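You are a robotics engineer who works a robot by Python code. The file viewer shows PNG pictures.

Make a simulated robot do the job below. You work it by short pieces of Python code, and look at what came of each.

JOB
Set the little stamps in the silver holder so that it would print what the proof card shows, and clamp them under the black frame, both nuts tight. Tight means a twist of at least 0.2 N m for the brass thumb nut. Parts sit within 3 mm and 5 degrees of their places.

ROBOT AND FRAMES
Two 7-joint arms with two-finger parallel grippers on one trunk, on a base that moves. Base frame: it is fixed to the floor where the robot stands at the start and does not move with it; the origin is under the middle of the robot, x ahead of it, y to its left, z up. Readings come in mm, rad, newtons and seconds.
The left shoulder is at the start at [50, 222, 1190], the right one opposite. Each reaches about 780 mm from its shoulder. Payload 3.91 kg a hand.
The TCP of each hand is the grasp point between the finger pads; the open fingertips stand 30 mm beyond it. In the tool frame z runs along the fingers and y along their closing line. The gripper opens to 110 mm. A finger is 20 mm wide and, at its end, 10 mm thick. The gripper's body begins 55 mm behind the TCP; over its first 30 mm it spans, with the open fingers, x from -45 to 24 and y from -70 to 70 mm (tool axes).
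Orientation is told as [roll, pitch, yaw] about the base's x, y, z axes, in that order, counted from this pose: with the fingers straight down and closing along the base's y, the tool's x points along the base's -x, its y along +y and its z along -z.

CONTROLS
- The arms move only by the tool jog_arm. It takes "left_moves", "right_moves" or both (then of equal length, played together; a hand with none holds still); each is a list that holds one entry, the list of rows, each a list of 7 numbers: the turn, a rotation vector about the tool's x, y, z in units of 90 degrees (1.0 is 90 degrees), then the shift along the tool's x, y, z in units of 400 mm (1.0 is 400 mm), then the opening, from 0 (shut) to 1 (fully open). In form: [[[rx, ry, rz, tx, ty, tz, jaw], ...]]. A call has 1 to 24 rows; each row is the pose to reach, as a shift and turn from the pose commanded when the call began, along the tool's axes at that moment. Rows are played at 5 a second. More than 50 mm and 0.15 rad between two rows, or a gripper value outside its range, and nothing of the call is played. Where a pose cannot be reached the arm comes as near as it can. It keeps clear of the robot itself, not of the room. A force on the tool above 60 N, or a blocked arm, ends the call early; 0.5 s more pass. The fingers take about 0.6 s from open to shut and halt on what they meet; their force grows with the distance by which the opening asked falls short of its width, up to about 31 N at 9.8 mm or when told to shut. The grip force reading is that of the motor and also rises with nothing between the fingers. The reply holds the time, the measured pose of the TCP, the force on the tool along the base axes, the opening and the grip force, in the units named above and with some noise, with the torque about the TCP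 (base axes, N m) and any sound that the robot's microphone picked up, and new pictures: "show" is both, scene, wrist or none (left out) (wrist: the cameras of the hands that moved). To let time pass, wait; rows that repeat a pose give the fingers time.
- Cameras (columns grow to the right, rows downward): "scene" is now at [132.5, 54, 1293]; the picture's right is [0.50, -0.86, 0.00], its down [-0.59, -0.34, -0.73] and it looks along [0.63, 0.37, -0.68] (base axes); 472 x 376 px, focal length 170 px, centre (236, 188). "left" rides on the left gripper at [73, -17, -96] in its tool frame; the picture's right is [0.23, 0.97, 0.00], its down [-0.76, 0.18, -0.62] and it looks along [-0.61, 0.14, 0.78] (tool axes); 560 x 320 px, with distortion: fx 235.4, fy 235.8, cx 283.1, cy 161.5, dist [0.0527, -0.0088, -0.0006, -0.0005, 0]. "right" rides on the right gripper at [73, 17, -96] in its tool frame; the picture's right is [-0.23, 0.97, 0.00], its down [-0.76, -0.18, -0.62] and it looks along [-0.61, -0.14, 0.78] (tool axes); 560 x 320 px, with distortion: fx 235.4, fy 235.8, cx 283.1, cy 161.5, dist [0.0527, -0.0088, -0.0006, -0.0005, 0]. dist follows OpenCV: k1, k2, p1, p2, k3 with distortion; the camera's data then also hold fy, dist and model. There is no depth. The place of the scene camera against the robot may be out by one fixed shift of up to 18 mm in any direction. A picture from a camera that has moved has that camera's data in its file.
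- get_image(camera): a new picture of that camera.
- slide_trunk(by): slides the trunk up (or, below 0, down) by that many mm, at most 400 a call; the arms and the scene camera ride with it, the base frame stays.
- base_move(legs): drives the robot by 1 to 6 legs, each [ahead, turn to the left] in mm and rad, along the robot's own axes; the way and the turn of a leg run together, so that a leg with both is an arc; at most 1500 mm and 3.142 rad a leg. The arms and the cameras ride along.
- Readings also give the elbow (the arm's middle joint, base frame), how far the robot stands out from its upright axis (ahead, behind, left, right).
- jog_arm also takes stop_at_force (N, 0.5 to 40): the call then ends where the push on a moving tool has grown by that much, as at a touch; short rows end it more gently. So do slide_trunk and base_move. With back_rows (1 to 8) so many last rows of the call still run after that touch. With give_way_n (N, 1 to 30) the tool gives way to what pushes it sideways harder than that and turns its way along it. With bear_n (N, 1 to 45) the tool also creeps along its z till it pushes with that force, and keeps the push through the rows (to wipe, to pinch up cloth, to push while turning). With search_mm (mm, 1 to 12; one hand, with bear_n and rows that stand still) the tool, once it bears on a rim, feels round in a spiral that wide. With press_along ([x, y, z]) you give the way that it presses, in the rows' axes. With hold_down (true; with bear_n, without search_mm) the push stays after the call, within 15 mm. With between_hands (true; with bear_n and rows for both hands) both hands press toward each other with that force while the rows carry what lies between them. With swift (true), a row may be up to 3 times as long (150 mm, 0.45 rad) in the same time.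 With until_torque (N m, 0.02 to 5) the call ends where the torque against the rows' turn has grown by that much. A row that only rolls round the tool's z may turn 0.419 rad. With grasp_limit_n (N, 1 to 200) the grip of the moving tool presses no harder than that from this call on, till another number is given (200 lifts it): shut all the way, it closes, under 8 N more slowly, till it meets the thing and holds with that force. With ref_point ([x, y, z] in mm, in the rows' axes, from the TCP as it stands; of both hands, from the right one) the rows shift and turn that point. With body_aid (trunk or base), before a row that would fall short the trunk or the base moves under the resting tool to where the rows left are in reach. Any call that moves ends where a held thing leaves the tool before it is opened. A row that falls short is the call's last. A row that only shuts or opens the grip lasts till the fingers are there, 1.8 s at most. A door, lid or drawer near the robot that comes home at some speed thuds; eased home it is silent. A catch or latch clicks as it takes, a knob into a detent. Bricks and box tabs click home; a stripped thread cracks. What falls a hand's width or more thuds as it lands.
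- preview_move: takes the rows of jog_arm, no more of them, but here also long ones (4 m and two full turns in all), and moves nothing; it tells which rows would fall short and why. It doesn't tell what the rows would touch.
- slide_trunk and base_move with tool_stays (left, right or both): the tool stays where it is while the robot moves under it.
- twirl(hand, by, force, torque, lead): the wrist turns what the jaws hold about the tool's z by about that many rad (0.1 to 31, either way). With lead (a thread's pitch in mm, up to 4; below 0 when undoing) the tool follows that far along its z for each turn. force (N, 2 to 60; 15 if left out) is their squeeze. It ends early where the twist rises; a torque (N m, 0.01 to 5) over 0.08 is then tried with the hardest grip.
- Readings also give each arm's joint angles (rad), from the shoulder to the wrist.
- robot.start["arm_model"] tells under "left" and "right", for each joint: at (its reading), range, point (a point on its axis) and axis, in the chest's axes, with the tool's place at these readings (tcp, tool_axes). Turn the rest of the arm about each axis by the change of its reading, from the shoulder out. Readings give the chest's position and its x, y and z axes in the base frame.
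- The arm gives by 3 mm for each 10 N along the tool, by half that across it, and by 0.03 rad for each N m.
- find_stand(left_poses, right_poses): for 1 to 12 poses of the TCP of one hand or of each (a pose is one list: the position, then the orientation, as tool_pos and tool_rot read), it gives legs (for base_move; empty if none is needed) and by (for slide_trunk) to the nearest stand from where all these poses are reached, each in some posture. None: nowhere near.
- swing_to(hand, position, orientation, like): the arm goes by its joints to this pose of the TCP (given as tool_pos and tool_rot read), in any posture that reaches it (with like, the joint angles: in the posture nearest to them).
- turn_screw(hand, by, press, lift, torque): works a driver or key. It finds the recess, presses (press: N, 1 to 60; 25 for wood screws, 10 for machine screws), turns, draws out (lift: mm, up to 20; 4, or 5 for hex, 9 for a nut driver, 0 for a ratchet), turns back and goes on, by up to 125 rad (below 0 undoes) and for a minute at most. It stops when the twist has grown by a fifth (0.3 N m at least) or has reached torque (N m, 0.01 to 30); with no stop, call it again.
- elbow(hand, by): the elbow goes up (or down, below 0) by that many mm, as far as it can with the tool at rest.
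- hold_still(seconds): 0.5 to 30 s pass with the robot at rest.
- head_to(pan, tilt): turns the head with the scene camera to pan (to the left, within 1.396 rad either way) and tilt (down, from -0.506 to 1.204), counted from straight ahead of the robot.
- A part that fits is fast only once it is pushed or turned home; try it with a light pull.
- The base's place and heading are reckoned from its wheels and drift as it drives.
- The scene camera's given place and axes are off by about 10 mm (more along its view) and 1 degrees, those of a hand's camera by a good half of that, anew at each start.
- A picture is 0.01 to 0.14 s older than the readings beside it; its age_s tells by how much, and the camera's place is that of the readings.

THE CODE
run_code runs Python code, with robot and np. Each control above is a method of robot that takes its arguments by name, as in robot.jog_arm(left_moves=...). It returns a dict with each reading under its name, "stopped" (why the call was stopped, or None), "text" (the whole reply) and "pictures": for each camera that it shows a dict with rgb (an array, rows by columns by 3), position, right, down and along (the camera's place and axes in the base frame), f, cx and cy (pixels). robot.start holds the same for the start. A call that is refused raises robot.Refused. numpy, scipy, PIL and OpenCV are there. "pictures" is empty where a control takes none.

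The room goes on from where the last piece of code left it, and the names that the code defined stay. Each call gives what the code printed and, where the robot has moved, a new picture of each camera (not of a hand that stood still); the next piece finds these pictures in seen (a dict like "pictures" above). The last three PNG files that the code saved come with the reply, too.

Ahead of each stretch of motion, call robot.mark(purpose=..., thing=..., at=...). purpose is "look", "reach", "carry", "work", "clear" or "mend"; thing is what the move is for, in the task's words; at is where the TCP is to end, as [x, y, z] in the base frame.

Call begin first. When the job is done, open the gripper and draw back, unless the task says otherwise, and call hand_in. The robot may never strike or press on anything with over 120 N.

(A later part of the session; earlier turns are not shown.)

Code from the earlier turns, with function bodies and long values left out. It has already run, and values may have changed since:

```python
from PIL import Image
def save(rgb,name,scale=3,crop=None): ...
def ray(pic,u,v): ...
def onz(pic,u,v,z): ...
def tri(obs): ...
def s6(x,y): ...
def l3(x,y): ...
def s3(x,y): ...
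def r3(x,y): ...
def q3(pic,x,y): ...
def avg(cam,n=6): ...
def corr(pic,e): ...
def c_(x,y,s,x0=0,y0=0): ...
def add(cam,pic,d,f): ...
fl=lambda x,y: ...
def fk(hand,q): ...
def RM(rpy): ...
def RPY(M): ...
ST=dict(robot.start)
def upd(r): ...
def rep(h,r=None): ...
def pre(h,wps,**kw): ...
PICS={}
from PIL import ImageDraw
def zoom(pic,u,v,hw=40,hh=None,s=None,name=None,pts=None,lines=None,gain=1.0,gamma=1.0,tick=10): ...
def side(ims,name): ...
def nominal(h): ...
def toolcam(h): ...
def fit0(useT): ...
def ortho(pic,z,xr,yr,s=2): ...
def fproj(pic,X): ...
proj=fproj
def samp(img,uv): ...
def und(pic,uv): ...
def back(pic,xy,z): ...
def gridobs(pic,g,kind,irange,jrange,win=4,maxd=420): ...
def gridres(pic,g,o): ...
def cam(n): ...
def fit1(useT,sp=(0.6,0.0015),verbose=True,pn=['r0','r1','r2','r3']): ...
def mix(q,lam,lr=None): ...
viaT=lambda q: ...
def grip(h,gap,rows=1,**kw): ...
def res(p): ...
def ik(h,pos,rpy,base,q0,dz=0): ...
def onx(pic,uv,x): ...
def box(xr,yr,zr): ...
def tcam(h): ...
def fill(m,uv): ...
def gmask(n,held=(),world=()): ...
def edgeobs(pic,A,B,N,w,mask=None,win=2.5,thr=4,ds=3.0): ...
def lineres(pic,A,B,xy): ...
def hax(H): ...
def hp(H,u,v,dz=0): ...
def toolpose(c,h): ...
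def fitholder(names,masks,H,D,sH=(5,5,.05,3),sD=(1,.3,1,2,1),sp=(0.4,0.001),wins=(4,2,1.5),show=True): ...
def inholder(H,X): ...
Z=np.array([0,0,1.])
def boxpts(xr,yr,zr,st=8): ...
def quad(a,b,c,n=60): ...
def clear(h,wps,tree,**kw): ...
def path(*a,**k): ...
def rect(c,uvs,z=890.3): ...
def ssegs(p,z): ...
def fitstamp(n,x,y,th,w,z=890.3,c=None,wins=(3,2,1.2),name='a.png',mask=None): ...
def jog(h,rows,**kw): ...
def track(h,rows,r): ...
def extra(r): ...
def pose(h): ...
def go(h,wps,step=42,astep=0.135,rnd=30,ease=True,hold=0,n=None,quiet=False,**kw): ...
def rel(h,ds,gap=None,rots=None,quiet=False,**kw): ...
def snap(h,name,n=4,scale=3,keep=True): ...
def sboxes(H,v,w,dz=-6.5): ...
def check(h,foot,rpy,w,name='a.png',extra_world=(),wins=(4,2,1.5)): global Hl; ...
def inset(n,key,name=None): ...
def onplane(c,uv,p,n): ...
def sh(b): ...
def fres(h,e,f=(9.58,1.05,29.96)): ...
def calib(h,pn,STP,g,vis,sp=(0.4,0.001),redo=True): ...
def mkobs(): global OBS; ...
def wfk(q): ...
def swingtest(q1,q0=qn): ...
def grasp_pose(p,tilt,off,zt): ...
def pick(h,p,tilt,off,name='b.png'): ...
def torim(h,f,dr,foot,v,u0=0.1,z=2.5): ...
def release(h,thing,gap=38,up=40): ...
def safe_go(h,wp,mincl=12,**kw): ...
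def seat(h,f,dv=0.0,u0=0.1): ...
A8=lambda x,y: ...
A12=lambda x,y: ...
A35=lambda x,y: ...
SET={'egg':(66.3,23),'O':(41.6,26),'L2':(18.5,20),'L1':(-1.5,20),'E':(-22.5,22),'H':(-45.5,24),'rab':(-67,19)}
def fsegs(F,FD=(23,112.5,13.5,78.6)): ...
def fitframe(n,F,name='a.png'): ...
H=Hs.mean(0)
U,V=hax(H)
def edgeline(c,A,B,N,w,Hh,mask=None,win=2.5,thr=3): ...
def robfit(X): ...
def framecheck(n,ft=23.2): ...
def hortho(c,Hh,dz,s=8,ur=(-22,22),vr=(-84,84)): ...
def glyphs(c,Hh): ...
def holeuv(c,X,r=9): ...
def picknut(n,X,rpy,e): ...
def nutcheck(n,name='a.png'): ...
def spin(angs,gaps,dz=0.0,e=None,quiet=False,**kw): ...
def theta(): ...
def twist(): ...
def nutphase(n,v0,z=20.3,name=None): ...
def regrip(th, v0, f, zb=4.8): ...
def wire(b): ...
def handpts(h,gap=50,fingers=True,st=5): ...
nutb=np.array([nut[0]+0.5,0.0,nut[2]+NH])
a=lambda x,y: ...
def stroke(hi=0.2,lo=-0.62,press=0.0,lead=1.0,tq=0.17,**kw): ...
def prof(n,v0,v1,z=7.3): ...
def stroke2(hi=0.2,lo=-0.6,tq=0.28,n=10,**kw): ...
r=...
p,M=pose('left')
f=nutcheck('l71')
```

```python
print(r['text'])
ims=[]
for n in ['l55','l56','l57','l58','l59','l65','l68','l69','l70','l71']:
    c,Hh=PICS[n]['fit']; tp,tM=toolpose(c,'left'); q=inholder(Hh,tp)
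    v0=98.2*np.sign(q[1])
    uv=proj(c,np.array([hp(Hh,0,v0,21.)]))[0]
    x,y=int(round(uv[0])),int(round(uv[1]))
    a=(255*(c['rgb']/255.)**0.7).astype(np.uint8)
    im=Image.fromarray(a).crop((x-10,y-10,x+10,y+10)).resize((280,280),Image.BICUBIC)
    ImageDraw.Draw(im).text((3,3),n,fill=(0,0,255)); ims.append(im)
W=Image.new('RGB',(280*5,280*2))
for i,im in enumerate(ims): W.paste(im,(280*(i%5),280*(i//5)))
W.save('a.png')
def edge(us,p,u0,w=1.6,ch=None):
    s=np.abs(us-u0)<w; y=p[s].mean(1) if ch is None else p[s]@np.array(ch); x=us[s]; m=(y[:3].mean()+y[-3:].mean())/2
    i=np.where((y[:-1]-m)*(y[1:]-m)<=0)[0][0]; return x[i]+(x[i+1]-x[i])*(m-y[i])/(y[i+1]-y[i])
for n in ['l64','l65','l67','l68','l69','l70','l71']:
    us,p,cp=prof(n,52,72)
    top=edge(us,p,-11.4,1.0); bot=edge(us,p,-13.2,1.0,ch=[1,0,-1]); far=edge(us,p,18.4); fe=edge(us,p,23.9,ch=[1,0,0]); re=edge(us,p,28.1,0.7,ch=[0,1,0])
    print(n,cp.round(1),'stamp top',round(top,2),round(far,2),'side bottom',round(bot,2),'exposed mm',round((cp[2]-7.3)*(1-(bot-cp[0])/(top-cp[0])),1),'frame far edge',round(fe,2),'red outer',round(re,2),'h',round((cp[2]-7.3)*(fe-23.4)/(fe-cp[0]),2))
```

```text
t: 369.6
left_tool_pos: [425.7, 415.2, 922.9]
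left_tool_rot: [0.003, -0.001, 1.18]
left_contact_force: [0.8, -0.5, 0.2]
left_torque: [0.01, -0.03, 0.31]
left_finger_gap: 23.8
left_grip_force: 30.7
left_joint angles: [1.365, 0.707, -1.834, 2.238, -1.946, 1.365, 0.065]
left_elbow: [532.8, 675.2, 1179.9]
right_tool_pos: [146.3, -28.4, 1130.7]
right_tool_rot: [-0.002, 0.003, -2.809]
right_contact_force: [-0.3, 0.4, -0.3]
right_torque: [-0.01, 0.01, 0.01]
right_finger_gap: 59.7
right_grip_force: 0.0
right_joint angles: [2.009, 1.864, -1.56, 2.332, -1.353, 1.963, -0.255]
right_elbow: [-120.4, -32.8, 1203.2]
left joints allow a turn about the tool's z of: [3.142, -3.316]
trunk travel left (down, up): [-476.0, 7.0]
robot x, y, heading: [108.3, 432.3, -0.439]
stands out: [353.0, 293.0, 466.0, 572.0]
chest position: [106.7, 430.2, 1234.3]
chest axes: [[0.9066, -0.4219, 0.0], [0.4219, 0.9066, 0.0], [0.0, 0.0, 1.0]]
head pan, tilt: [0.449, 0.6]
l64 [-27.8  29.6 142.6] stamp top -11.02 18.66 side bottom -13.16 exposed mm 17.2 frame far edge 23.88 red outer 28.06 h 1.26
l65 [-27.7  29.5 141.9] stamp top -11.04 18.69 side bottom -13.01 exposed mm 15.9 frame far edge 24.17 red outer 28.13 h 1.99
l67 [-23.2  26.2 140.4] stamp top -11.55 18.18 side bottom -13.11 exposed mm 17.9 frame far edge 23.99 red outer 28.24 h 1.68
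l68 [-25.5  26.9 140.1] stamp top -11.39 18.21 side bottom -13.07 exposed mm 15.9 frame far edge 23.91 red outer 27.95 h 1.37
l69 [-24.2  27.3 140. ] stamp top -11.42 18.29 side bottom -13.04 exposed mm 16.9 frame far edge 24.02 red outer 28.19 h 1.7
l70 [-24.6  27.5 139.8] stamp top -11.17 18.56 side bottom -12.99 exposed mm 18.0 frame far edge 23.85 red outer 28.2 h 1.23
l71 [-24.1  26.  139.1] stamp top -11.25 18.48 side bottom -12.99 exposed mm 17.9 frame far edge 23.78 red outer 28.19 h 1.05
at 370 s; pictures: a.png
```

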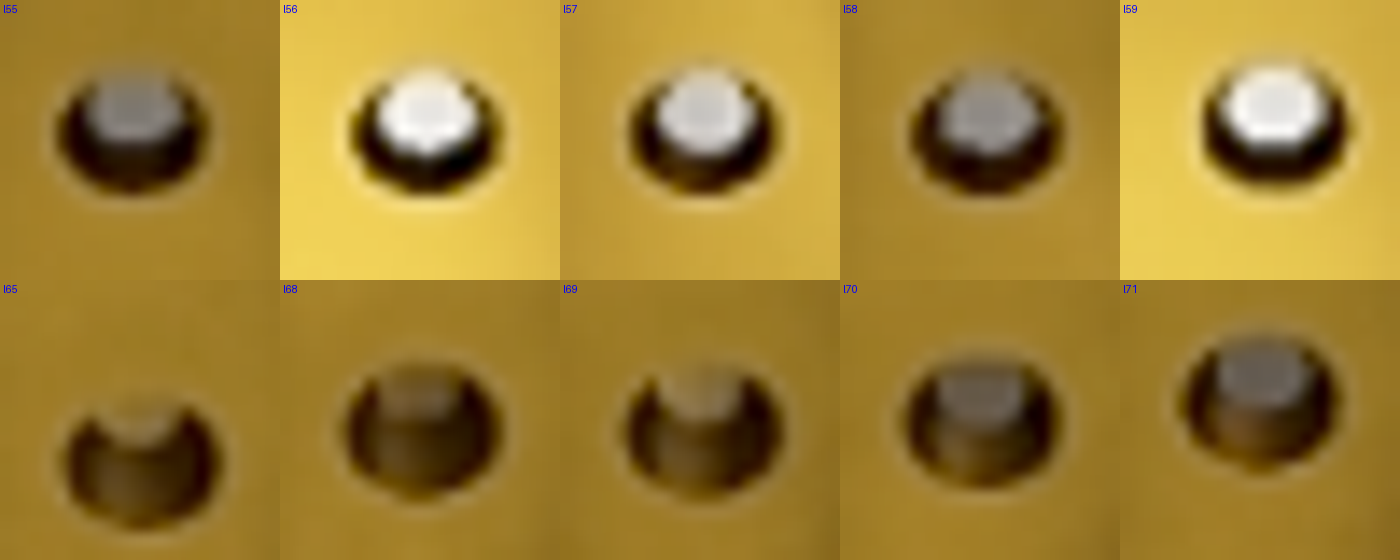

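```python
ims=[nutphase(n,PICS[n]['fit'] and v) for n,v in [('l69',98.1),('l70',98.0),('l71',97.3)]]
W=Image.new('RGB',(ims[0].size[0]*3,ims[0].size[1]))
for i,im in enumerate(ims): W.paste(im,(im.size[0]*i,0))
W.save('a.png'); print(theta(), theta()%0.5236, f)
```

```text
l69 lobe phase 0.401 amp 0.39 hand 1.178 holder [-0.421 -0.085 -0.001  0.143]
l70 lobe phase 0.442 amp 0.46 hand 1.177 holder [-0.085 -0.018 -0.001  0.339]
l71 lobe phase 0.506 amp 0.41 hand 1.18 holder [-0.567 -0.111 -0.002  0.116]
-0.5988836624726837 0.44831633752731626 [-0.021 97.128  7.016]
at 370 s; pictures: a.png
```

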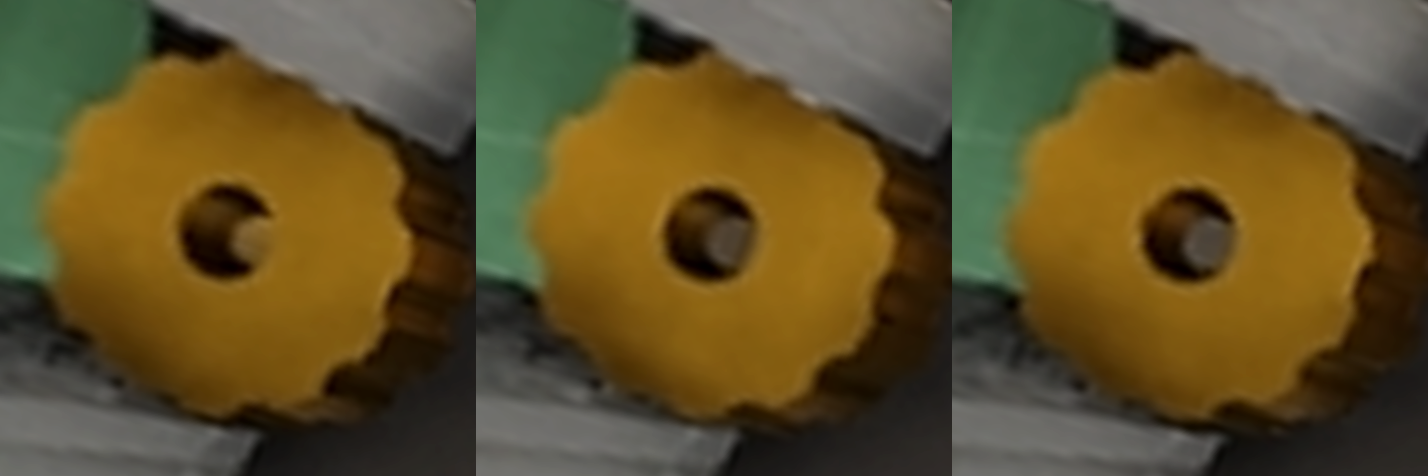

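```python
def regrip2(th,d_uvz,e):
    p,M=pose('left'); b=th-theta(); k=max(2,int(np.ceil(abs(b)/0.14))); s=np.linspace(0,1,k+1)
    from scipy.spatial.transform import Rotation as Ro
    ds=[M@[nutb[0],0,0]+(U*d_uvz[0]+V*d_uvz[1]+Z*d_uvz[2])*x-Ro.from_rotvec(Z*b*x).apply(M@[nutb[0]+(e-nutb[0])*x,0,0]) for x in s]
    r=rel('left',ds+[ds[-1]],gap=[31]*(k+1)+[0],rots=[Z*b*x for x in s]+[Z*b],quiet=True); nutb[0]=e
    print('regrip',ST['left_contact_force'],ST['left_torque'],ST['left_finger_gap'],ST['left_grip_force'],ST['stopped']); return r
regrip2(-0.01,(0,0.3,0),2.0)
f=nutcheck('l72'); i1=nutphase('l72',f[1])
A=np.arange(1,13)*0.04
r=spin(A,0,dz=A/6.283,until_torque=0.38)
print(twist())
f=nutcheck('l73'); i2=nutphase('l73',f[1])
W=Image.new('RGB',(i1.size[0]*2,i1.size[1])); W.paste(i1,(0,0)); W.paste(i2,(i1.size[0],0)); W.save('b.png')
```

```text
regrip [-0.1, 1.3, -0.1] [0.0, -0.09, 0.03] 24.0 31.4 None
l72 nut bottom [-0.109 98.216  6.754] by mean H [ 0.041 98.216  6.755] rpy [ 0.004 -0.002  1.765] hole uv [286.527 137.283]
a.png x0,y0,s 200 25 4
l72 lobe phase 0.521 amp 0.45 hand 1.763 holder [ 0.029  0.006 -0.001  0.001]
t 375.4 th -0.483 nut [-0.  97.7  6.9] F [-0.2, 0.1, 0.6] T [-0.01, 0.0, 0.37] gap 23.8 grip 31.5 | None
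0.3704238056218461
l73 nut bottom [ 0.192 98.121  6.609] by mean H [ 0.198 98.125  6.75 ] rpy [ 0.002 -0.002  1.295] hole uv [286.917 137.275]
a.png x0,y0,s 200 25 4
l73 lobe phase 0.122 amp 0.4 hand 1.295 holder [-0.453 -0.089 -0.005  0.141]
at 375 s; pictures: scene, left, a.png, b.png
```

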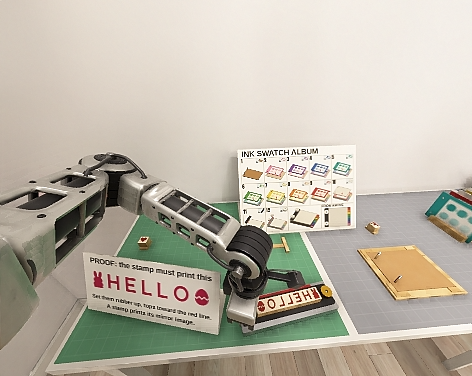

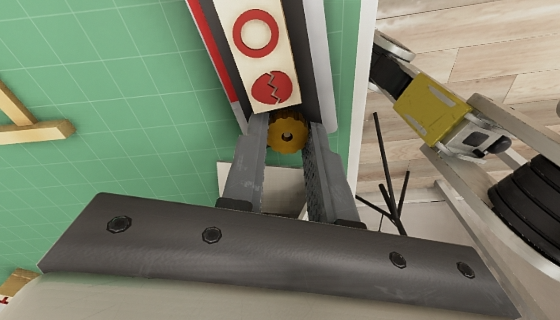

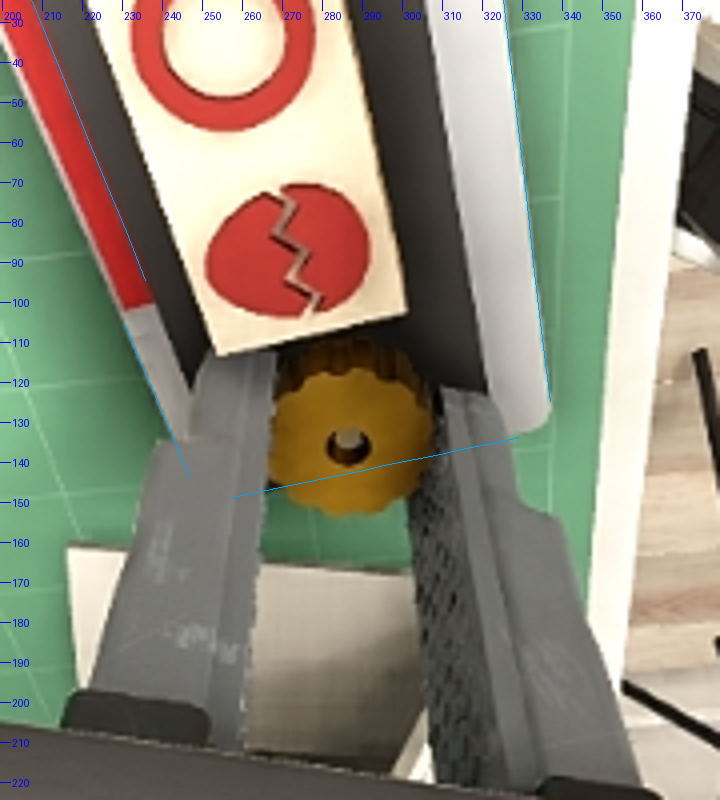

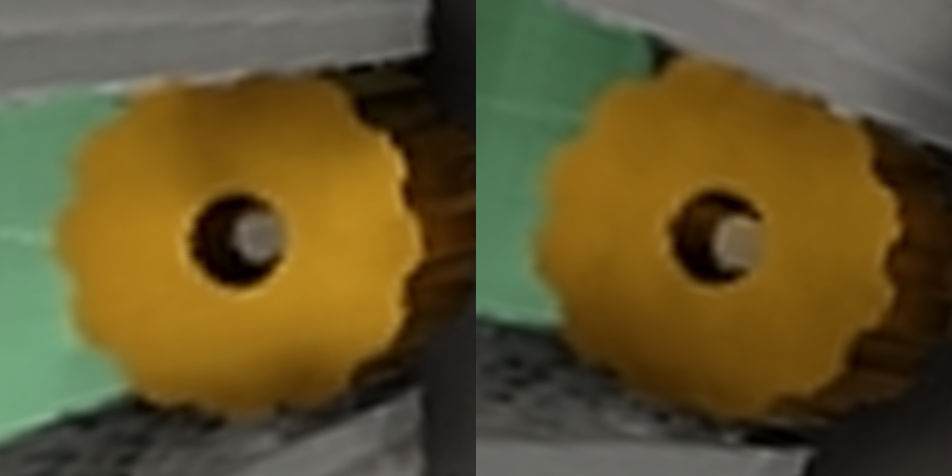

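```python
from scipy.optimize import least_squares
from scipy.ndimage import gaussian_filter
def tipfit(n,z=20.5):
    c,Hh=PICS[n]['fit']; tp,tM=toolpose(c,'left'); v0=98.2*np.sign(inholder(Hh,tp)[1]); s=14; R=7
    im=hortho(c,Hh,z,s=s,ur=(-R,R),vr=(v0-R,v0+R)).astype(float); h,w=im.shape[:2]
    us=R-np.arange(h)/s; vs=R-np.arange(w)/s; UU,VV=np.meshgrid(us,vs,indexing='ij')
    cp=inholder(Hh,c['position']); t=(cp[:2]-[0,v0])/(cp[2]-z)
    sg=lambda x:1/(1+np.exp(-x/0.05))
    def model(p):
        hole=sg(p[3]-np.hypot(UU-p[0],VV-p[1])); tip=sg(2.05-np.hypot(UU-p[0]-t[0]*p[2],VV-p[1]-t[1]*p[2]))*hole
        e=t/np.linalg.norm(t); lat=(-(UU-p[0])*e[1]+(VV-p[1])*e[0])
        B=np.stack([gaussian_filter(b,p[4]*s).ravel() for b in (1-hole,hole-tip,tip,(hole-tip)*np.exp(-lat**2/4))],1)
        k=np.linalg.lstsq(B,im.reshape(-1,3),rcond=None)[0]; return (B@k).reshape(im.shape)
    L=im.mean(2); m=(L<np.median(L)*0.75)|(np.abs(im[...,0]-im[...,2])<40)
    sol=least_squares(lambda p:(model(p)-im)[::2,::2].ravel(),[UU[m].mean(),VV[m].mean(),2.5,3.3,0.25],diff_step=None,x_scale=[1,1,1,1,.3])
    print(n,'hole u,v',(sol.x[:2]+[0,v0]).round(2),'depth',sol.x[2].round(2),'r',sol.x[3].round(2),'blur',sol.x[4].round(2),'rms',np.sqrt((sol.fun**2).mean()).round(1))
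    return np.vstack([im,model(sol.x)])
out=[tipfit(n)[:392,:196] for n in ['l53','l54','l55','l56','l57','l58','l59','l64','l65','l66','l68','l69','l70','l71','l72','l73']]
Image.fromarray(np.clip(np.vstack([np.hstack(out[:8]),np.hstack(out[8:])]),0,255).astype(np.uint8)).save('a.png')
```

```text
l53 hole u,v [  1.17 -96.47] depth -0.6 r 3.31 blur 0.28 rms 6.3
l54 hole u,v [  0.36 -98.13] depth 3.47 r 3.3 blur 0.26 rms 7.1
l55 hole u,v [  0.33 -98.69] depth 2.1 r 3.26 blur 0.29 rms 6.8
l56 hole u,v [  0.01 -98.53] depth 1.66 r 3.25 blur 0.3 rms 14.0
l57 hole u,v [ -0.02 -98.48] depth 1.67 r 3.24 blur 0.29 rms 12.5
l58 hole u,v [ -0.01 -98.63] depth 1.64 r 3.26 blur 0.29 rms 7.5
l59 hole u,v [  0.   -98.61] depth 1.66 r 3.2 blur 0.29 rms 13.3
l64 hole u,v [  0.93 100.57] depth 6.17 r 3.4 blur 0.25 rms 5.2
l65 hole u,v [  0.68 100.04] depth 5.16 r 3.36 blur 0.26 rms 6.0
l66 hole u,v [-0.07 99.58] depth 5.14 r 3.36 blur 0.26 rms 8.9
l68 hole u,v [ 0.4  98.28] depth 4.47 r 3.33 blur 0.25 rms 7.0
l69 hole u,v [ 0.42 98.78] depth 4.27 r 3.33 blur 0.25 rms 7.7
l70 hole u,v [ 0.19 98.11] depth 2.95 r 3.3 blur 0.26 rms 7.4
l71 hole u,v [ 0.13 97.24] depth 2.49 r 3.3 blur 0.24 rms 8.6
l72 hole u,v [-0.08 98.1 ] depth 2.57 r 3.3 blur 0.28 rms 11.7
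l73 hole u,v [ 0.02 97.74] depth 2.46 r 3.3 blur 0.24 rms 8.2
at 375 s; pictures: a.png
```

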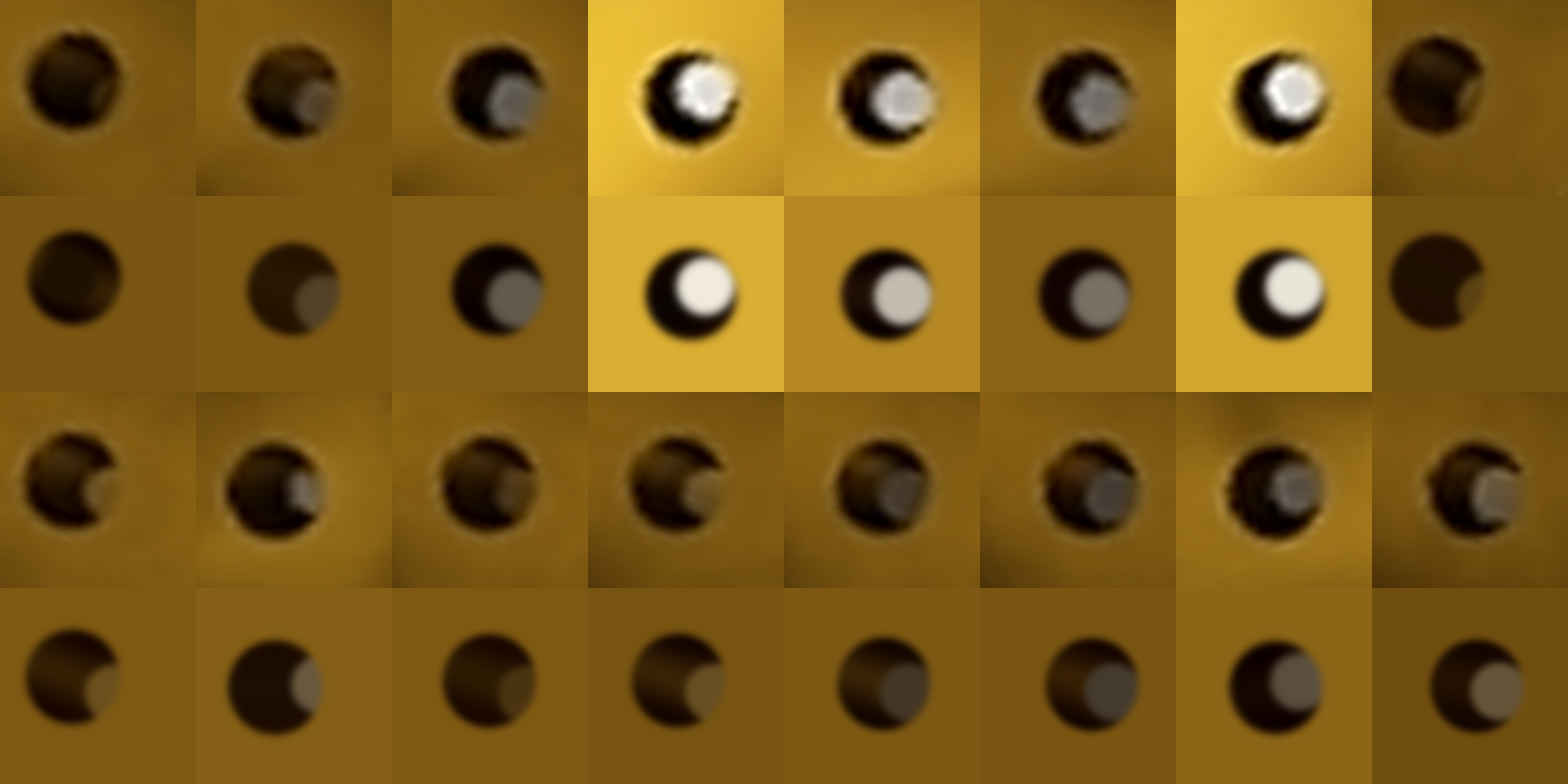

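```python
nn=['l20','l21','l22','l42','l43','l60','l44','l45','l61']
W=Image.new('RGB',(560*3,320*3))
for i,n in enumerate(nn):
    im=Image.fromarray(PICS[n]['rgb']); ImageDraw.Draw(im).text((3,3),n,fill=(0,0,255)); W.paste(im,(560*(i%3),320*(i//3)))
    print(n,inholder(H,np.array(PICS[n]['position'])).round(0))
W.save('a.png')
print(SET)
```

```text
l20 [ 18. -74. 127.]
l21 [ 17. -71. 169.]
l22 [293. 193. 143.]
l42 [294. 191. 106.]
l43 [293. 191. 108.]
l60 [375. 330. 142.]
l44 [373. 328. 107.]
l45 [375. 327. 106.]
l61 [ 31.  35. 153.]
{'egg': (66.3, 23), 'O': (41.6, 26), 'L2': (18.5, 20), 'L1': (-1.5, 20), 'E': (-22.5, 22), 'H': (-45.5, 24), 'rab': (-67, 19)}
at 375 s; pictures: a.png
```

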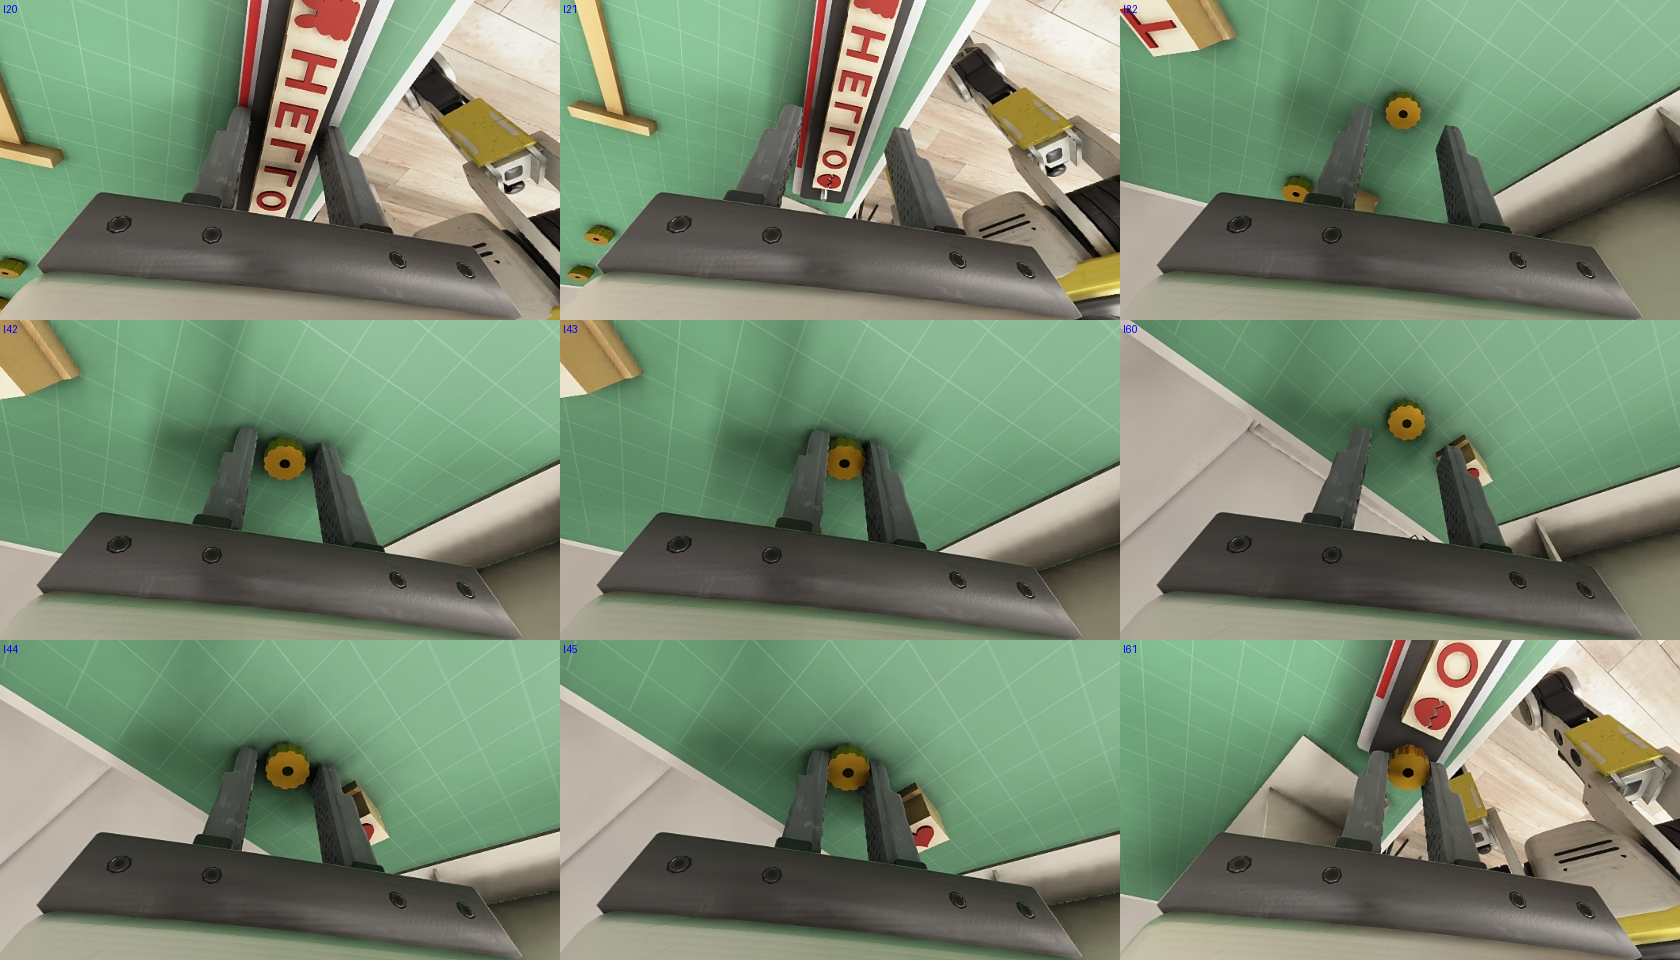

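```python
def edge2(us,p,u0,w=2.0,ch=None):
    y=p.mean(1) if ch is None else p@np.array(ch)
    for _ in range(3):
        s=np.abs(us-u0)<w; g=np.abs(np.gradient(y))[s]; g=np.clip(g-0.3*g.max(),0,None); u0=(g*us[s]).sum()/g.sum()
    return u0
for n in ['l20','l21']:
    if 'fit' not in PICS[n]: PICS[n]['fit']=(cam(n),np.array(H))
ims=[]
for n,vr in [('l20',range(-70,60,15)),('l21',range(-70,110,15)),('l61',range(40,110,15)),('l63',range(40,100,15)),('l66',range(40,100,15)),('l72',range(40,100,15)),('l73',range(40,100,15))]:
    c,Hh=PICS[n]['fit']
    if n in('l20','l21','l72'): ims.append(hortho(c,Hh,7.3,s=5,ur=(-38,38),vr=(-120,120)))
    for v in vr:
        us,p,cp=prof(n,v-7,v+7); s=(cp[2]-7.3)/(cp[2]-23); s0=(cp[2]-7.3)/cp[2]; m=lambda u,s:cp[0]+(u-cp[0])*s
        a,b=edge2(us,p,23.5,1.5,[1,0,0]),edge2(us,p,-22.7,2,[1,0,0]); t1,t2=edge2(us,p,m(13.2,s),ch=[0,0,1]),edge2(us,p,m(-13.2,s),ch=[0,0,1]); o1,o2=edge2(us,p,m(32.1,s0),1.5,[1,0,0]),edge2(us,p,m(-32.1,s0),2,[1,0,0])
        print(n,v,'frame %.2f %.2f w %.2f | stamp %.2f %.2f w/s %.2f | holder %.2f %.2f w/s %.2f'%(a,b,a-b,t1,t2,(t1-t2)/s,o1,o2,(o1-o2)/s0))
Image.fromarray(np.clip(np.vstack(ims),0,255).astype(np.uint8)).save('a.png')
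```

```text
l20 -70 frame 23.46 -22.46 w 45.92 | stamp 12.98 -16.47 w/s 25.68 | holder 31.43 -28.58 w/s 63.57
l20 -55 frame 23.56 -22.41 w 45.97 | stamp 12.93 -17.18 w/s 26.26 | holder 31.88 -28.56 w/s 64.04
l20 -40 frame 23.58 -22.37 w 45.95 | stamp 12.74 -17.36 w/s 26.25 | holder 31.96 -28.56 w/s 64.12
l20 -25 frame 23.65 -22.32 w 45.97 | stamp 12.90 -17.23 w/s 26.28 | holder 31.99 -28.58 w/s 64.17
l20 -10 frame 23.87 -22.42 w 46.29 | stamp 13.00 -17.13 w/s 26.27 | holder 31.93 -27.46 w/s 62.92
l20 5 frame 23.39 -22.21 w 45.61 | stamp 13.05 -17.05 w/s 26.25 | holder 29.40 -27.81 w/s 60.60
l20 20 frame 23.81 -22.19 w 46.00 | stamp 13.05 -17.03 w/s 26.24 | holder 30.91 -28.31 w/s 62.74
l20 35 frame 24.27 -22.17 w 46.44 | stamp 13.20 -17.07 w/s 26.39 | holder 31.76 -28.55 w/s 63.89
l20 50 frame 24.37 -22.08 w 46.45 | stamp 13.24 -17.00 w/s 26.38 | holder 33.25 -28.63 w/s 65.56
code115:4: RuntimeWarning: invalid value encountered in scalar divide
  s=np.abs(us-u0)<w; g=np.abs(np.gradient(y))[s]; g=np.clip(g-0.3*g.max(),0,None); u0=(g*us[s]).sum()/g.sum()
Traceback (most recent call last):
  File "code115", line 14, in <module>
    a,b=edge2(us,p,23.5,1.5,[1,0,0]),edge2(us,p,-22.7,2,[1,0,0]); t1,t2=edge2(us,p,m(13.2,s),ch=[0,0,1]),edge2(us,p,m(-13.2,s),ch=[0,0,1]); o1,o2=edge2(us,p,m(32.1,s0),1.5,[1,0,0]),edge2(us,p,m(-32.1,s0),2,[1,0,0])
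        ~~~~~^^^^^^^^^^^^^^^^^^^^^^^
  File "code115", line 4, in edge2
    s=np.abs(us-u0)<w; g=np.abs(np.gradient(y))[s]; g=np.clip(g-0.3*g.max(),0,None); u0=(g*us[s]).sum()/g.sum()
                                                                    ~~~~~^^
ValueError: zero-size array to reduction operation maximum which has no identity
at 375 s; pictures: none, as the robot has not moved
```

```python
def edge2(us,p,u0,w=2.0,ch=None):
    y=p.mean(1) if ch is None else p@np.array(ch)
    for _ in range(3):
        s=np.abs(us-u0)<w; g=np.abs(np.gradient(y))[s]
        if not len(g) or g.max()<1e-6: return np.nan
        g=np.clip(g-0.3*g.max(),0,None); u0=(g*us[s]).sum()/g.sum()
    return u0
def widths(n,vr,hw=7):
    for v in vr:
        us,p,cp=prof(n,v-hw,v+hw); s=(cp[2]-7.3)/(cp[2]-23); s0=(cp[2]-7.3)/cp[2]; m=lambda u,s:cp[0]+(u-cp[0])*s
        a,b=edge2(us,p,23.5,1.5,[1,0,0]),edge2(us,p,-22.7,2,[1,0,0]); t1,t2=edge2(us,p,m(13.2,s),ch=[0,0,1]),edge2(us,p,m(-13.2,s),ch=[0,0,1]); o1,o2=edge2(us,p,m(32.1,s0),1.5,[1,0,0]),edge2(us,p,m(-32.1,s0),2,[1,0,0])
        print(n,v,'frame %.2f %.2f w %.2f | stamp %.2f %.2f w/s %.2f | holder %.2f %.2f w/s %.2f'%(a,b,a-b,t1,t2,(t1-t2)/s,o1,o2,(o1-o2)/s0))
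ims=[]
for n,vr in [('l21',range(-55,110,15)),('l61',(55,70,88,100)),('l63',(55,70,88,98)),('l66',(55,70,88)),('l72',(55,70,86)),('l73',(55,70,86))]:
    c,Hh=PICS[n]['fit']
    if n in('l21','l72','l66'): ims.append(hortho(c,Hh,7.3,s=5,ur=(-38,38),vr=(-120,120)))
    widths(n,vr)
Image.fromarray(np.clip(np.vstack(ims),0,255).astype(np.uint8)).save('a.png')
```

```text
l21 -55 frame 22.79 -22.85 w 45.63 | stamp 12.44 -16.41 w/s 26.09 | holder 31.34 -29.61 w/s 63.66
l21 -40 frame 22.83 -22.82 w 45.65 | stamp 12.29 -16.57 w/s 26.10 | holder 31.37 -29.62 w/s 63.69
l21 -25 frame 22.87 -22.77 w 45.63 | stamp 12.44 -16.41 w/s 26.09 | holder 31.43 -29.63 w/s 63.77
l21 -10 frame 22.93 -22.72 w 45.65 | stamp 12.57 -16.33 w/s 26.14 | holder 31.44 -29.65 w/s 63.80
l21 5 frame 23.59 -22.71 w 46.30 | stamp 12.66 -16.30 w/s 26.19 | holder 31.38 -29.64 w/s 63.73
l21 20 frame 25.41 -22.62 w 48.03 | stamp 12.68 -16.28 w/s 26.19 | holder 32.28 -29.66 w/s 64.70
l21 35 frame 23.59 -22.63 w 46.22 | stamp 12.69 -16.29 w/s 26.21 | holder 32.48 -29.65 w/s 64.89
l21 50 frame 23.15 -22.58 w 45.73 | stamp 12.82 -16.24 w/s 26.29 | holder 31.55 -29.68 w/s 63.95
l21 65 frame 23.86 -22.53 w 46.39 | stamp 12.75 -16.26 w/s 26.24 | holder 31.46 -29.68 w/s 63.85
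l21 80 frame 23.19 -22.46 w 45.65 | stamp 12.82 -16.31 w/s 26.35 | holder 31.46 -29.71 w/s 63.89
l21 95 frame 23.28 -22.44 w 45.72 | stamp 12.68 -16.32 w/s 26.24 | holder 31.46 -29.69 w/s 63.87
l61 55 frame 23.64 -23.24 w 46.88 | stamp 10.93 -18.45 w/s 26.26 | holder 32.01 -29.05 w/s 64.06
l61 70 frame 23.52 -23.38 w 46.89 | stamp 10.88 -18.48 w/s 26.25 | holder 32.09 -29.07 w/s 64.17
l61 88 frame 23.42 -23.58 w 47.00 | stamp 10.49 -18.54 w/s 25.95 | holder 32.23 -29.07 w/s 64.31
l61 100 frame 23.28 -23.59 w 46.86 | stamp 8.59 -21.08 w/s 26.53 | holder 32.23 -29.03 w/s 64.27
l63 55 frame 23.68 -23.30 w 46.98 | stamp 10.62 -19.09 w/s 26.27 | holder 32.05 -28.76 w/s 64.09
l63 70 frame 23.55 -23.46 w 47.01 | stamp 10.52 -19.17 w/s 26.25 | holder 32.12 -28.78 w/s 64.18
l63 88 frame 23.39 -23.63 w 47.02 | stamp 10.70 -19.12 w/s 26.36 | holder 32.24 -28.78 w/s 64.31
l63 98 frame 23.19 -23.01 w 46.19 | stamp 10.98 -19.33 w/s 26.80 | holder 32.19 -28.86 w/s 64.33
l66 55 frame 24.04 -22.55 w 46.59 | stamp 14.50 -15.30 w/s 26.29 | holder 30.62 -30.20 w/s 64.15
l66 70 frame 24.23 -22.61 w 46.84 | stamp 14.41 -15.34 w/s 26.25 | holder 30.56 -30.19 w/s 64.08
l66 88 frame 23.97 -22.68 w 46.65 | stamp 14.27 -15.31 w/s 26.10 | holder 30.68 -30.21 w/s 64.22
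l72 55 frame 23.86 -22.05 w 45.91 | stamp 12.64 -17.19 w/s 26.26 | holder 31.28 -29.41 w/s 64.07
l72 70 frame 23.88 -22.06 w 45.94 | stamp 12.85 -17.19 w/s 26.45 | holder 31.32 -29.43 w/s 64.13
l72 86 frame 23.92 -22.06 w 45.98 | stamp 12.83 -17.17 w/s 26.42 | holder 31.43 -29.43 w/s 64.25
l73 55 frame 23.74 -22.15 w 45.89 | stamp 17.51 -12.59 w/s 26.50 | holder 29.42 -31.33 w/s 64.12
l73 70 frame 23.77 -22.12 w 45.89 | stamp 17.54 -12.60 w/s 26.53 | holder 29.47 -31.32 w/s 64.17
l73 86 frame 23.86 -22.12 w 45.98 | stamp 17.59 -12.33 w/s 26.34 | holder 29.51 -31.33 w/s 64.22
at 375 s; pictures: a.png
```

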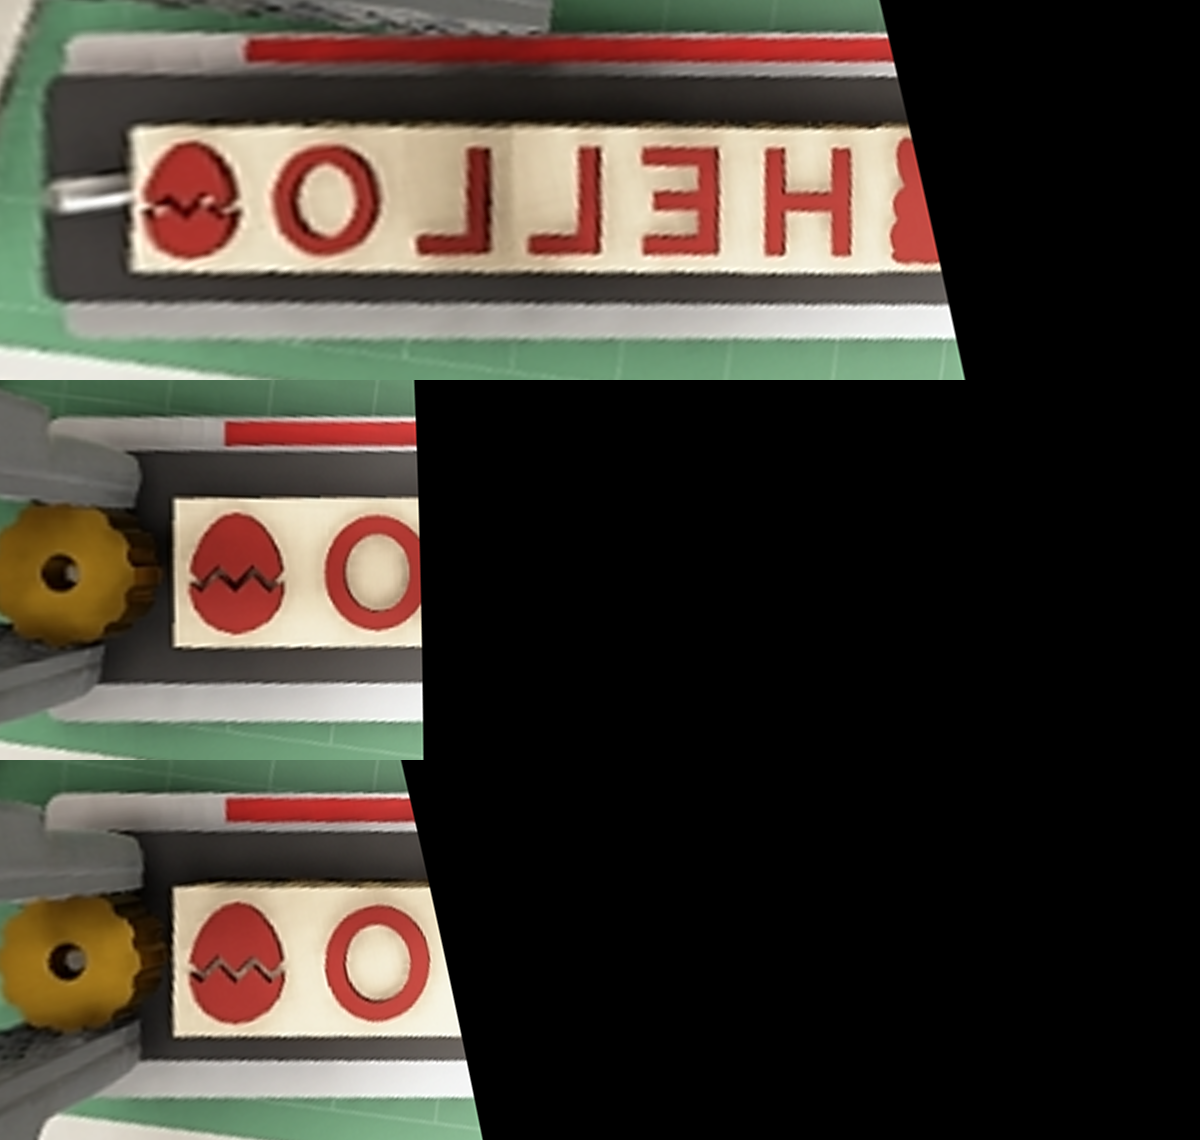

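```python
ims=[]
for n in ['l51','l52','l53','l54','l55','l56','l57','l58','l59']:
    c,Hh=PICS[n]['fit']
    print(n,'cam',inholder(Hh,c['position']).round(1),(Hh-H).round(3))
    im=hortho(c,Hh,7.3,s=6,ur=(-38,38),vr=(-135,-65))
    im=Image.fromarray((255*(np.clip(im,0,255)/255.)**0.6).astype(np.uint8)); ImageDraw.Draw(im).text((3,3),n,fill=(0,0,255)); ims.append(im)
w,h=ims[0].size
W=Image.new('RGB',(w*3,h*3))
for i,im in enumerate(ims): W.paste(im,(w*(i%3),h*(i//3)))
W.save('a.png')
```

```text
l51 cam [  67.1 -147.9  144.5] [ 0.004  0.104  0.003 -0.675]
l52 cam [ -37.2 -173.1  143.4] [ 0.068 -0.239  0.    -0.015]
l53 cam [ -35.6 -173.5  143.4] [ 0.004 -0.797  0.    -0.045]
l54 cam [ -35.9 -173.8  141. ] [-0.171 -0.036 -0.001 -0.001]
l55 cam [ -36.  -173.8  140.5] [-0.627  0.073 -0.001  0.01 ]
l56 cam [  40.7 -171.7  140. ] [ 0.506  0.277  0.001 -0.422]
l57 cam [  -7.2 -182.5  140.3] [-0.226 -0.831  0.001  0.046]
l58 cam [ -22.6 -179.6  139.8] [ 0.542  0.382 -0.002  0.012]
l59 cam [  36.9 -169.8  138.7] [-0.072 -0.399  0.    -0.232]
at 375 s; pictures: a.png
```

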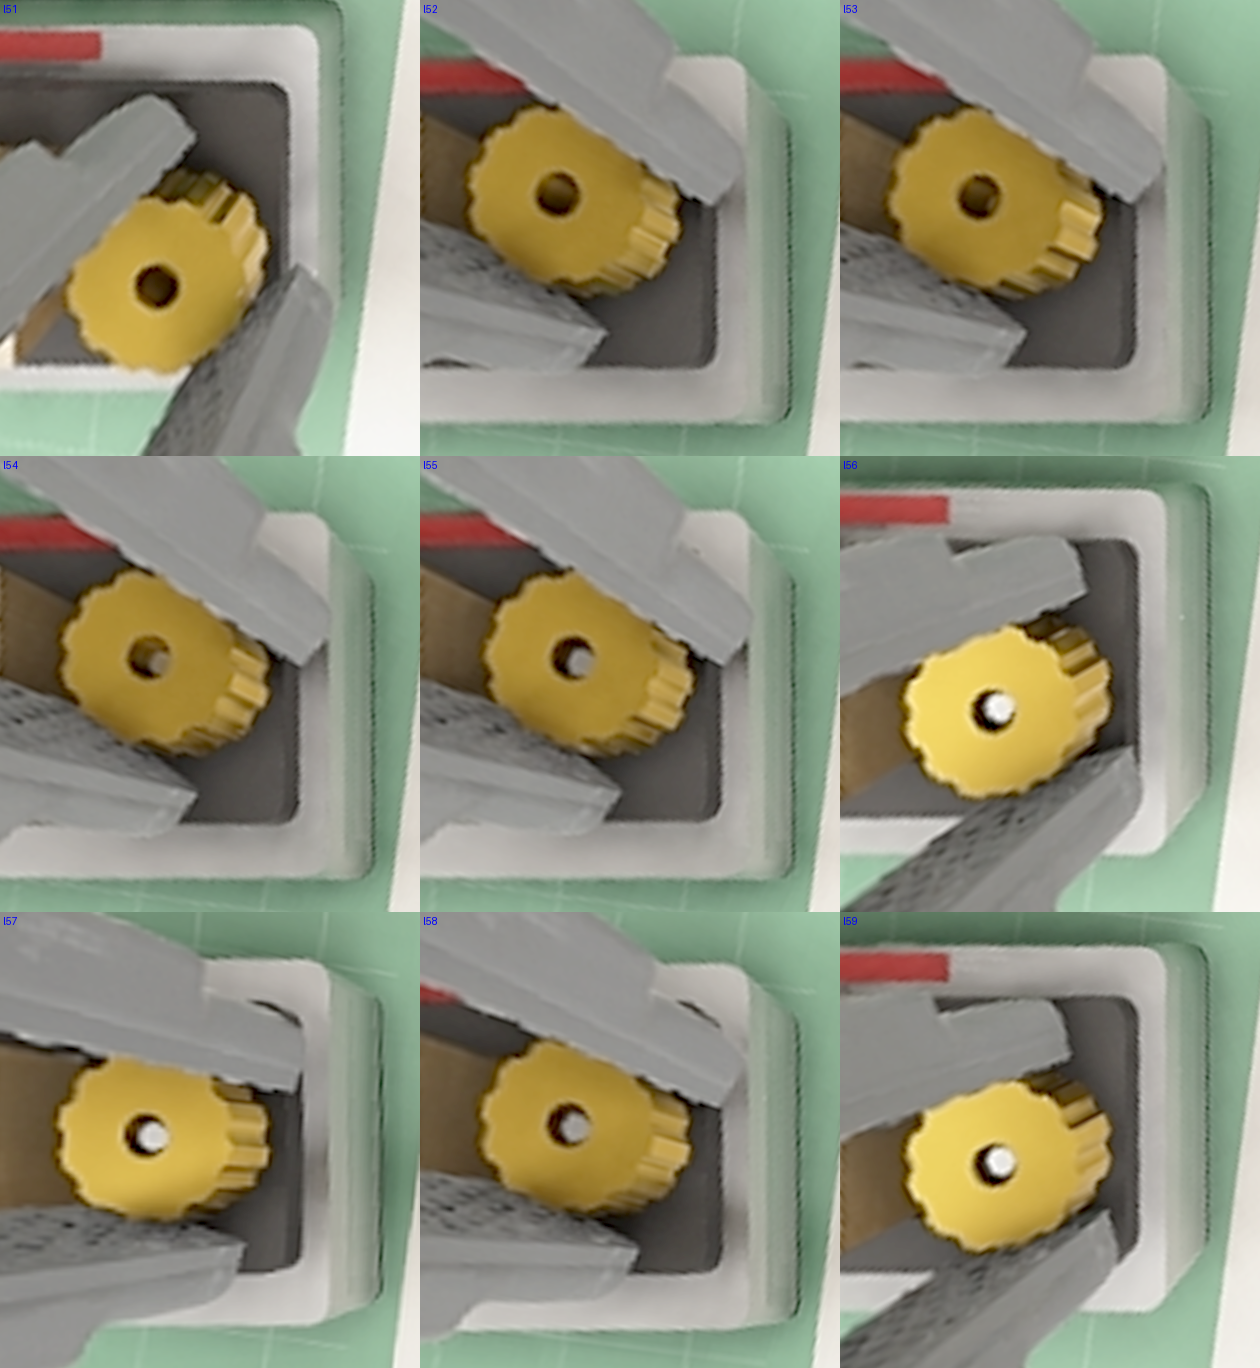

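```python
for n,ur in [('l51',(8,18)),('l52',(-18,-4)),('l53',(-18,-4)),('l54',(-18,-4)),('l55',(-18,-4)),('l56',(6,19)),('l57',(-18,-6)),('l58',(-18,-6)),('l59',(6,19))]:
    c,Hh=PICS[n]['fit']; cp=inholder(Hh,c['position'])
    im=hortho(c,Hh,0,s=20,ur=ur,vr=(-128,-100)).astype(float); p=im.mean(0); vs=(-100-np.arange(len(p))/20)
    fb=edge2(vs,p,-111.5,1.5,[1,0,0]); he=edge2(vs,p,-116.6,1.2,[1,-1,1]); ft=edge2(vs,p,fb+2.8,1.0,[1,1,1]); hb=edge2(vs,p,-124,1.5,[1,0,0])
    im=hortho(c,Hh,0,s=20,ur=(27,29),vr=(-84,-72)).astype(float); p2=im.mean(0); v2=(-72-np.arange(len(p2))/20)
    print(n,'tan %.2f frame bottom %.2f top %.2f holder end %.2f foot %.2f | diff %.2f red end %.2f'%((-cp[1]-111)/cp[2],fb,ft,he,hb,fb-he,edge2(v2,p2,-78.3,2,[0,1,0])))
```

```text
l51 tan 0.26 frame bottom -111.43 top -107.97 holder end -116.39 foot -123.53 | diff 4.96 red end -78.41
l52 tan 0.43 frame bottom -111.37 top -108.67 holder end -116.07 foot -123.96 | diff 4.70 red end -77.04
l53 tan 0.44 frame bottom -111.24 top -108.48 holder end -115.68 foot -123.93 | diff 4.44 red end -77.29
l54 tan 0.45 frame bottom -111.66 top -108.92 holder end -115.98 foot -124.44 | diff 4.32 red end -75.46
l55 tan 0.45 frame bottom -112.05 top -109.39 holder end -116.40 foot -124.46 | diff 4.34 red end -75.40
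l56 tan 0.43 frame bottom -111.71 top -109.22 holder end -116.38 foot -123.88 | diff 4.67 red end -78.19
l57 tan 0.51 frame bottom -111.77 top -108.87 holder end -116.40 foot -125.10 | diff 4.63 red end -78.34
l58 tan 0.49 frame bottom -111.93 top -109.03 holder end -116.42 foot -124.95 | diff 4.49 red end -77.00
l59 tan 0.42 frame bottom -111.76 top -109.34 holder end -116.39 foot -123.69 | diff 4.63 red end -78.35
at 375 s; pictures: none, as the robot has not moved
```

```python
dep=dict(l63=6.4,l64=6.17,l65=5.16,l66=5.0,l67=4.6,l68=4.47,l69=4.2,l70=2.95,l71=2.53,l72=2.53,l73=2.46,l20=np.nan,l21=np.nan)
for n in dep:
    vv=(-62,-22) if n in('l20','l21') else (52,76)
    us,p,cp=prof(n,*vv); p=255*(np.clip(p,0,255)/255)**2.2
    s=(cp[2]-7.3)/(cp[2]-23); s0=(cp[2]-7.3)/cp[2]; m=lambda u,s:cp[0]+(u-cp[0])*s
    a,b=edge2(us,p,23.7,1.5,[1,0,0]),edge2(us,p,-22.5,1.5,[1,0,0]); o1,o2=edge2(us,p,m(32.1,s0),1.5,[1,0,0]),edge2(us,p,m(-32.1,s0),1.5,[1,0,0])
    t1,t2=edge2(us,p,m(13.2,s),1.5,ch=[0,0,1]),edge2(us,p,m(-13.2,s),1.5,ch=[0,0,1])
    side=max(0,abs(cp[0])-23)*6/cp[2]; w=(a-b-side)*64.0/((o1-o2)/s0)
    print(n,'depth',dep[n],'cam u %.0f edges %.2f %.2f holder %.2f stamp %.2f width %.2f  top z %.2f'%(cp[0],a,b,(o1-o2)/s0,(t1-t2)/s,w,cp[2]-(cp[2]-7.3)*46/w))
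```

```text
l63 depth 6.4 cam u 34 edges 23.71 -23.52 holder 63.82 stamp 26.02 width 46.92  top z 9.95
l64 depth 6.17 cam u -28 edges 24.07 -22.95 holder 63.81 stamp 25.99 width 46.96  top z 10.06
l65 depth 5.16 cam u -28 edges 24.41 -22.66 holder 63.96 stamp 26.06 width 46.90  top z 9.90
l66 depth 5.0 cam u 5 edges 24.34 -22.70 holder 63.84 stamp 26.02 width 47.17  top z 10.61
l67 depth 4.6 cam u -23 edges 24.20 -22.60 holder 63.88 stamp 26.05 width 46.89  top z 9.81
l68 depth 4.47 cam u -25 edges 24.09 -22.53 holder 63.67 stamp 25.93 width 46.75  top z 9.43
l69 depth 4.2 cam u -24 edges 24.22 -22.44 holder 63.87 stamp 26.07 width 46.70  top z 9.28
l70 depth 2.95 cam u -25 edges 24.02 -22.36 holder 63.94 stamp 26.05 width 46.36  top z 8.32
l71 depth 2.53 cam u -24 edges 23.95 -22.33 holder 63.92 stamp 26.10 width 46.29  top z 8.13
l72 depth 2.53 cam u 19 edges 24.27 -22.17 holder 63.80 stamp 25.99 width 46.58  top z 8.94
l73 depth 2.46 cam u -17 edges 23.95 -22.25 holder 63.89 stamp 26.18 width 46.27  top z 8.08
l20 depth nan cam u 20 edges 23.67 -22.49 holder 63.80 stamp 26.01 width 46.31  top z 8.11
l21 depth nan cam u 20 edges 22.94 -22.94 holder 63.38 stamp 25.80 width 46.34  top z 8.49
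at 375 s; pictures: none, as the robot has not moved
```

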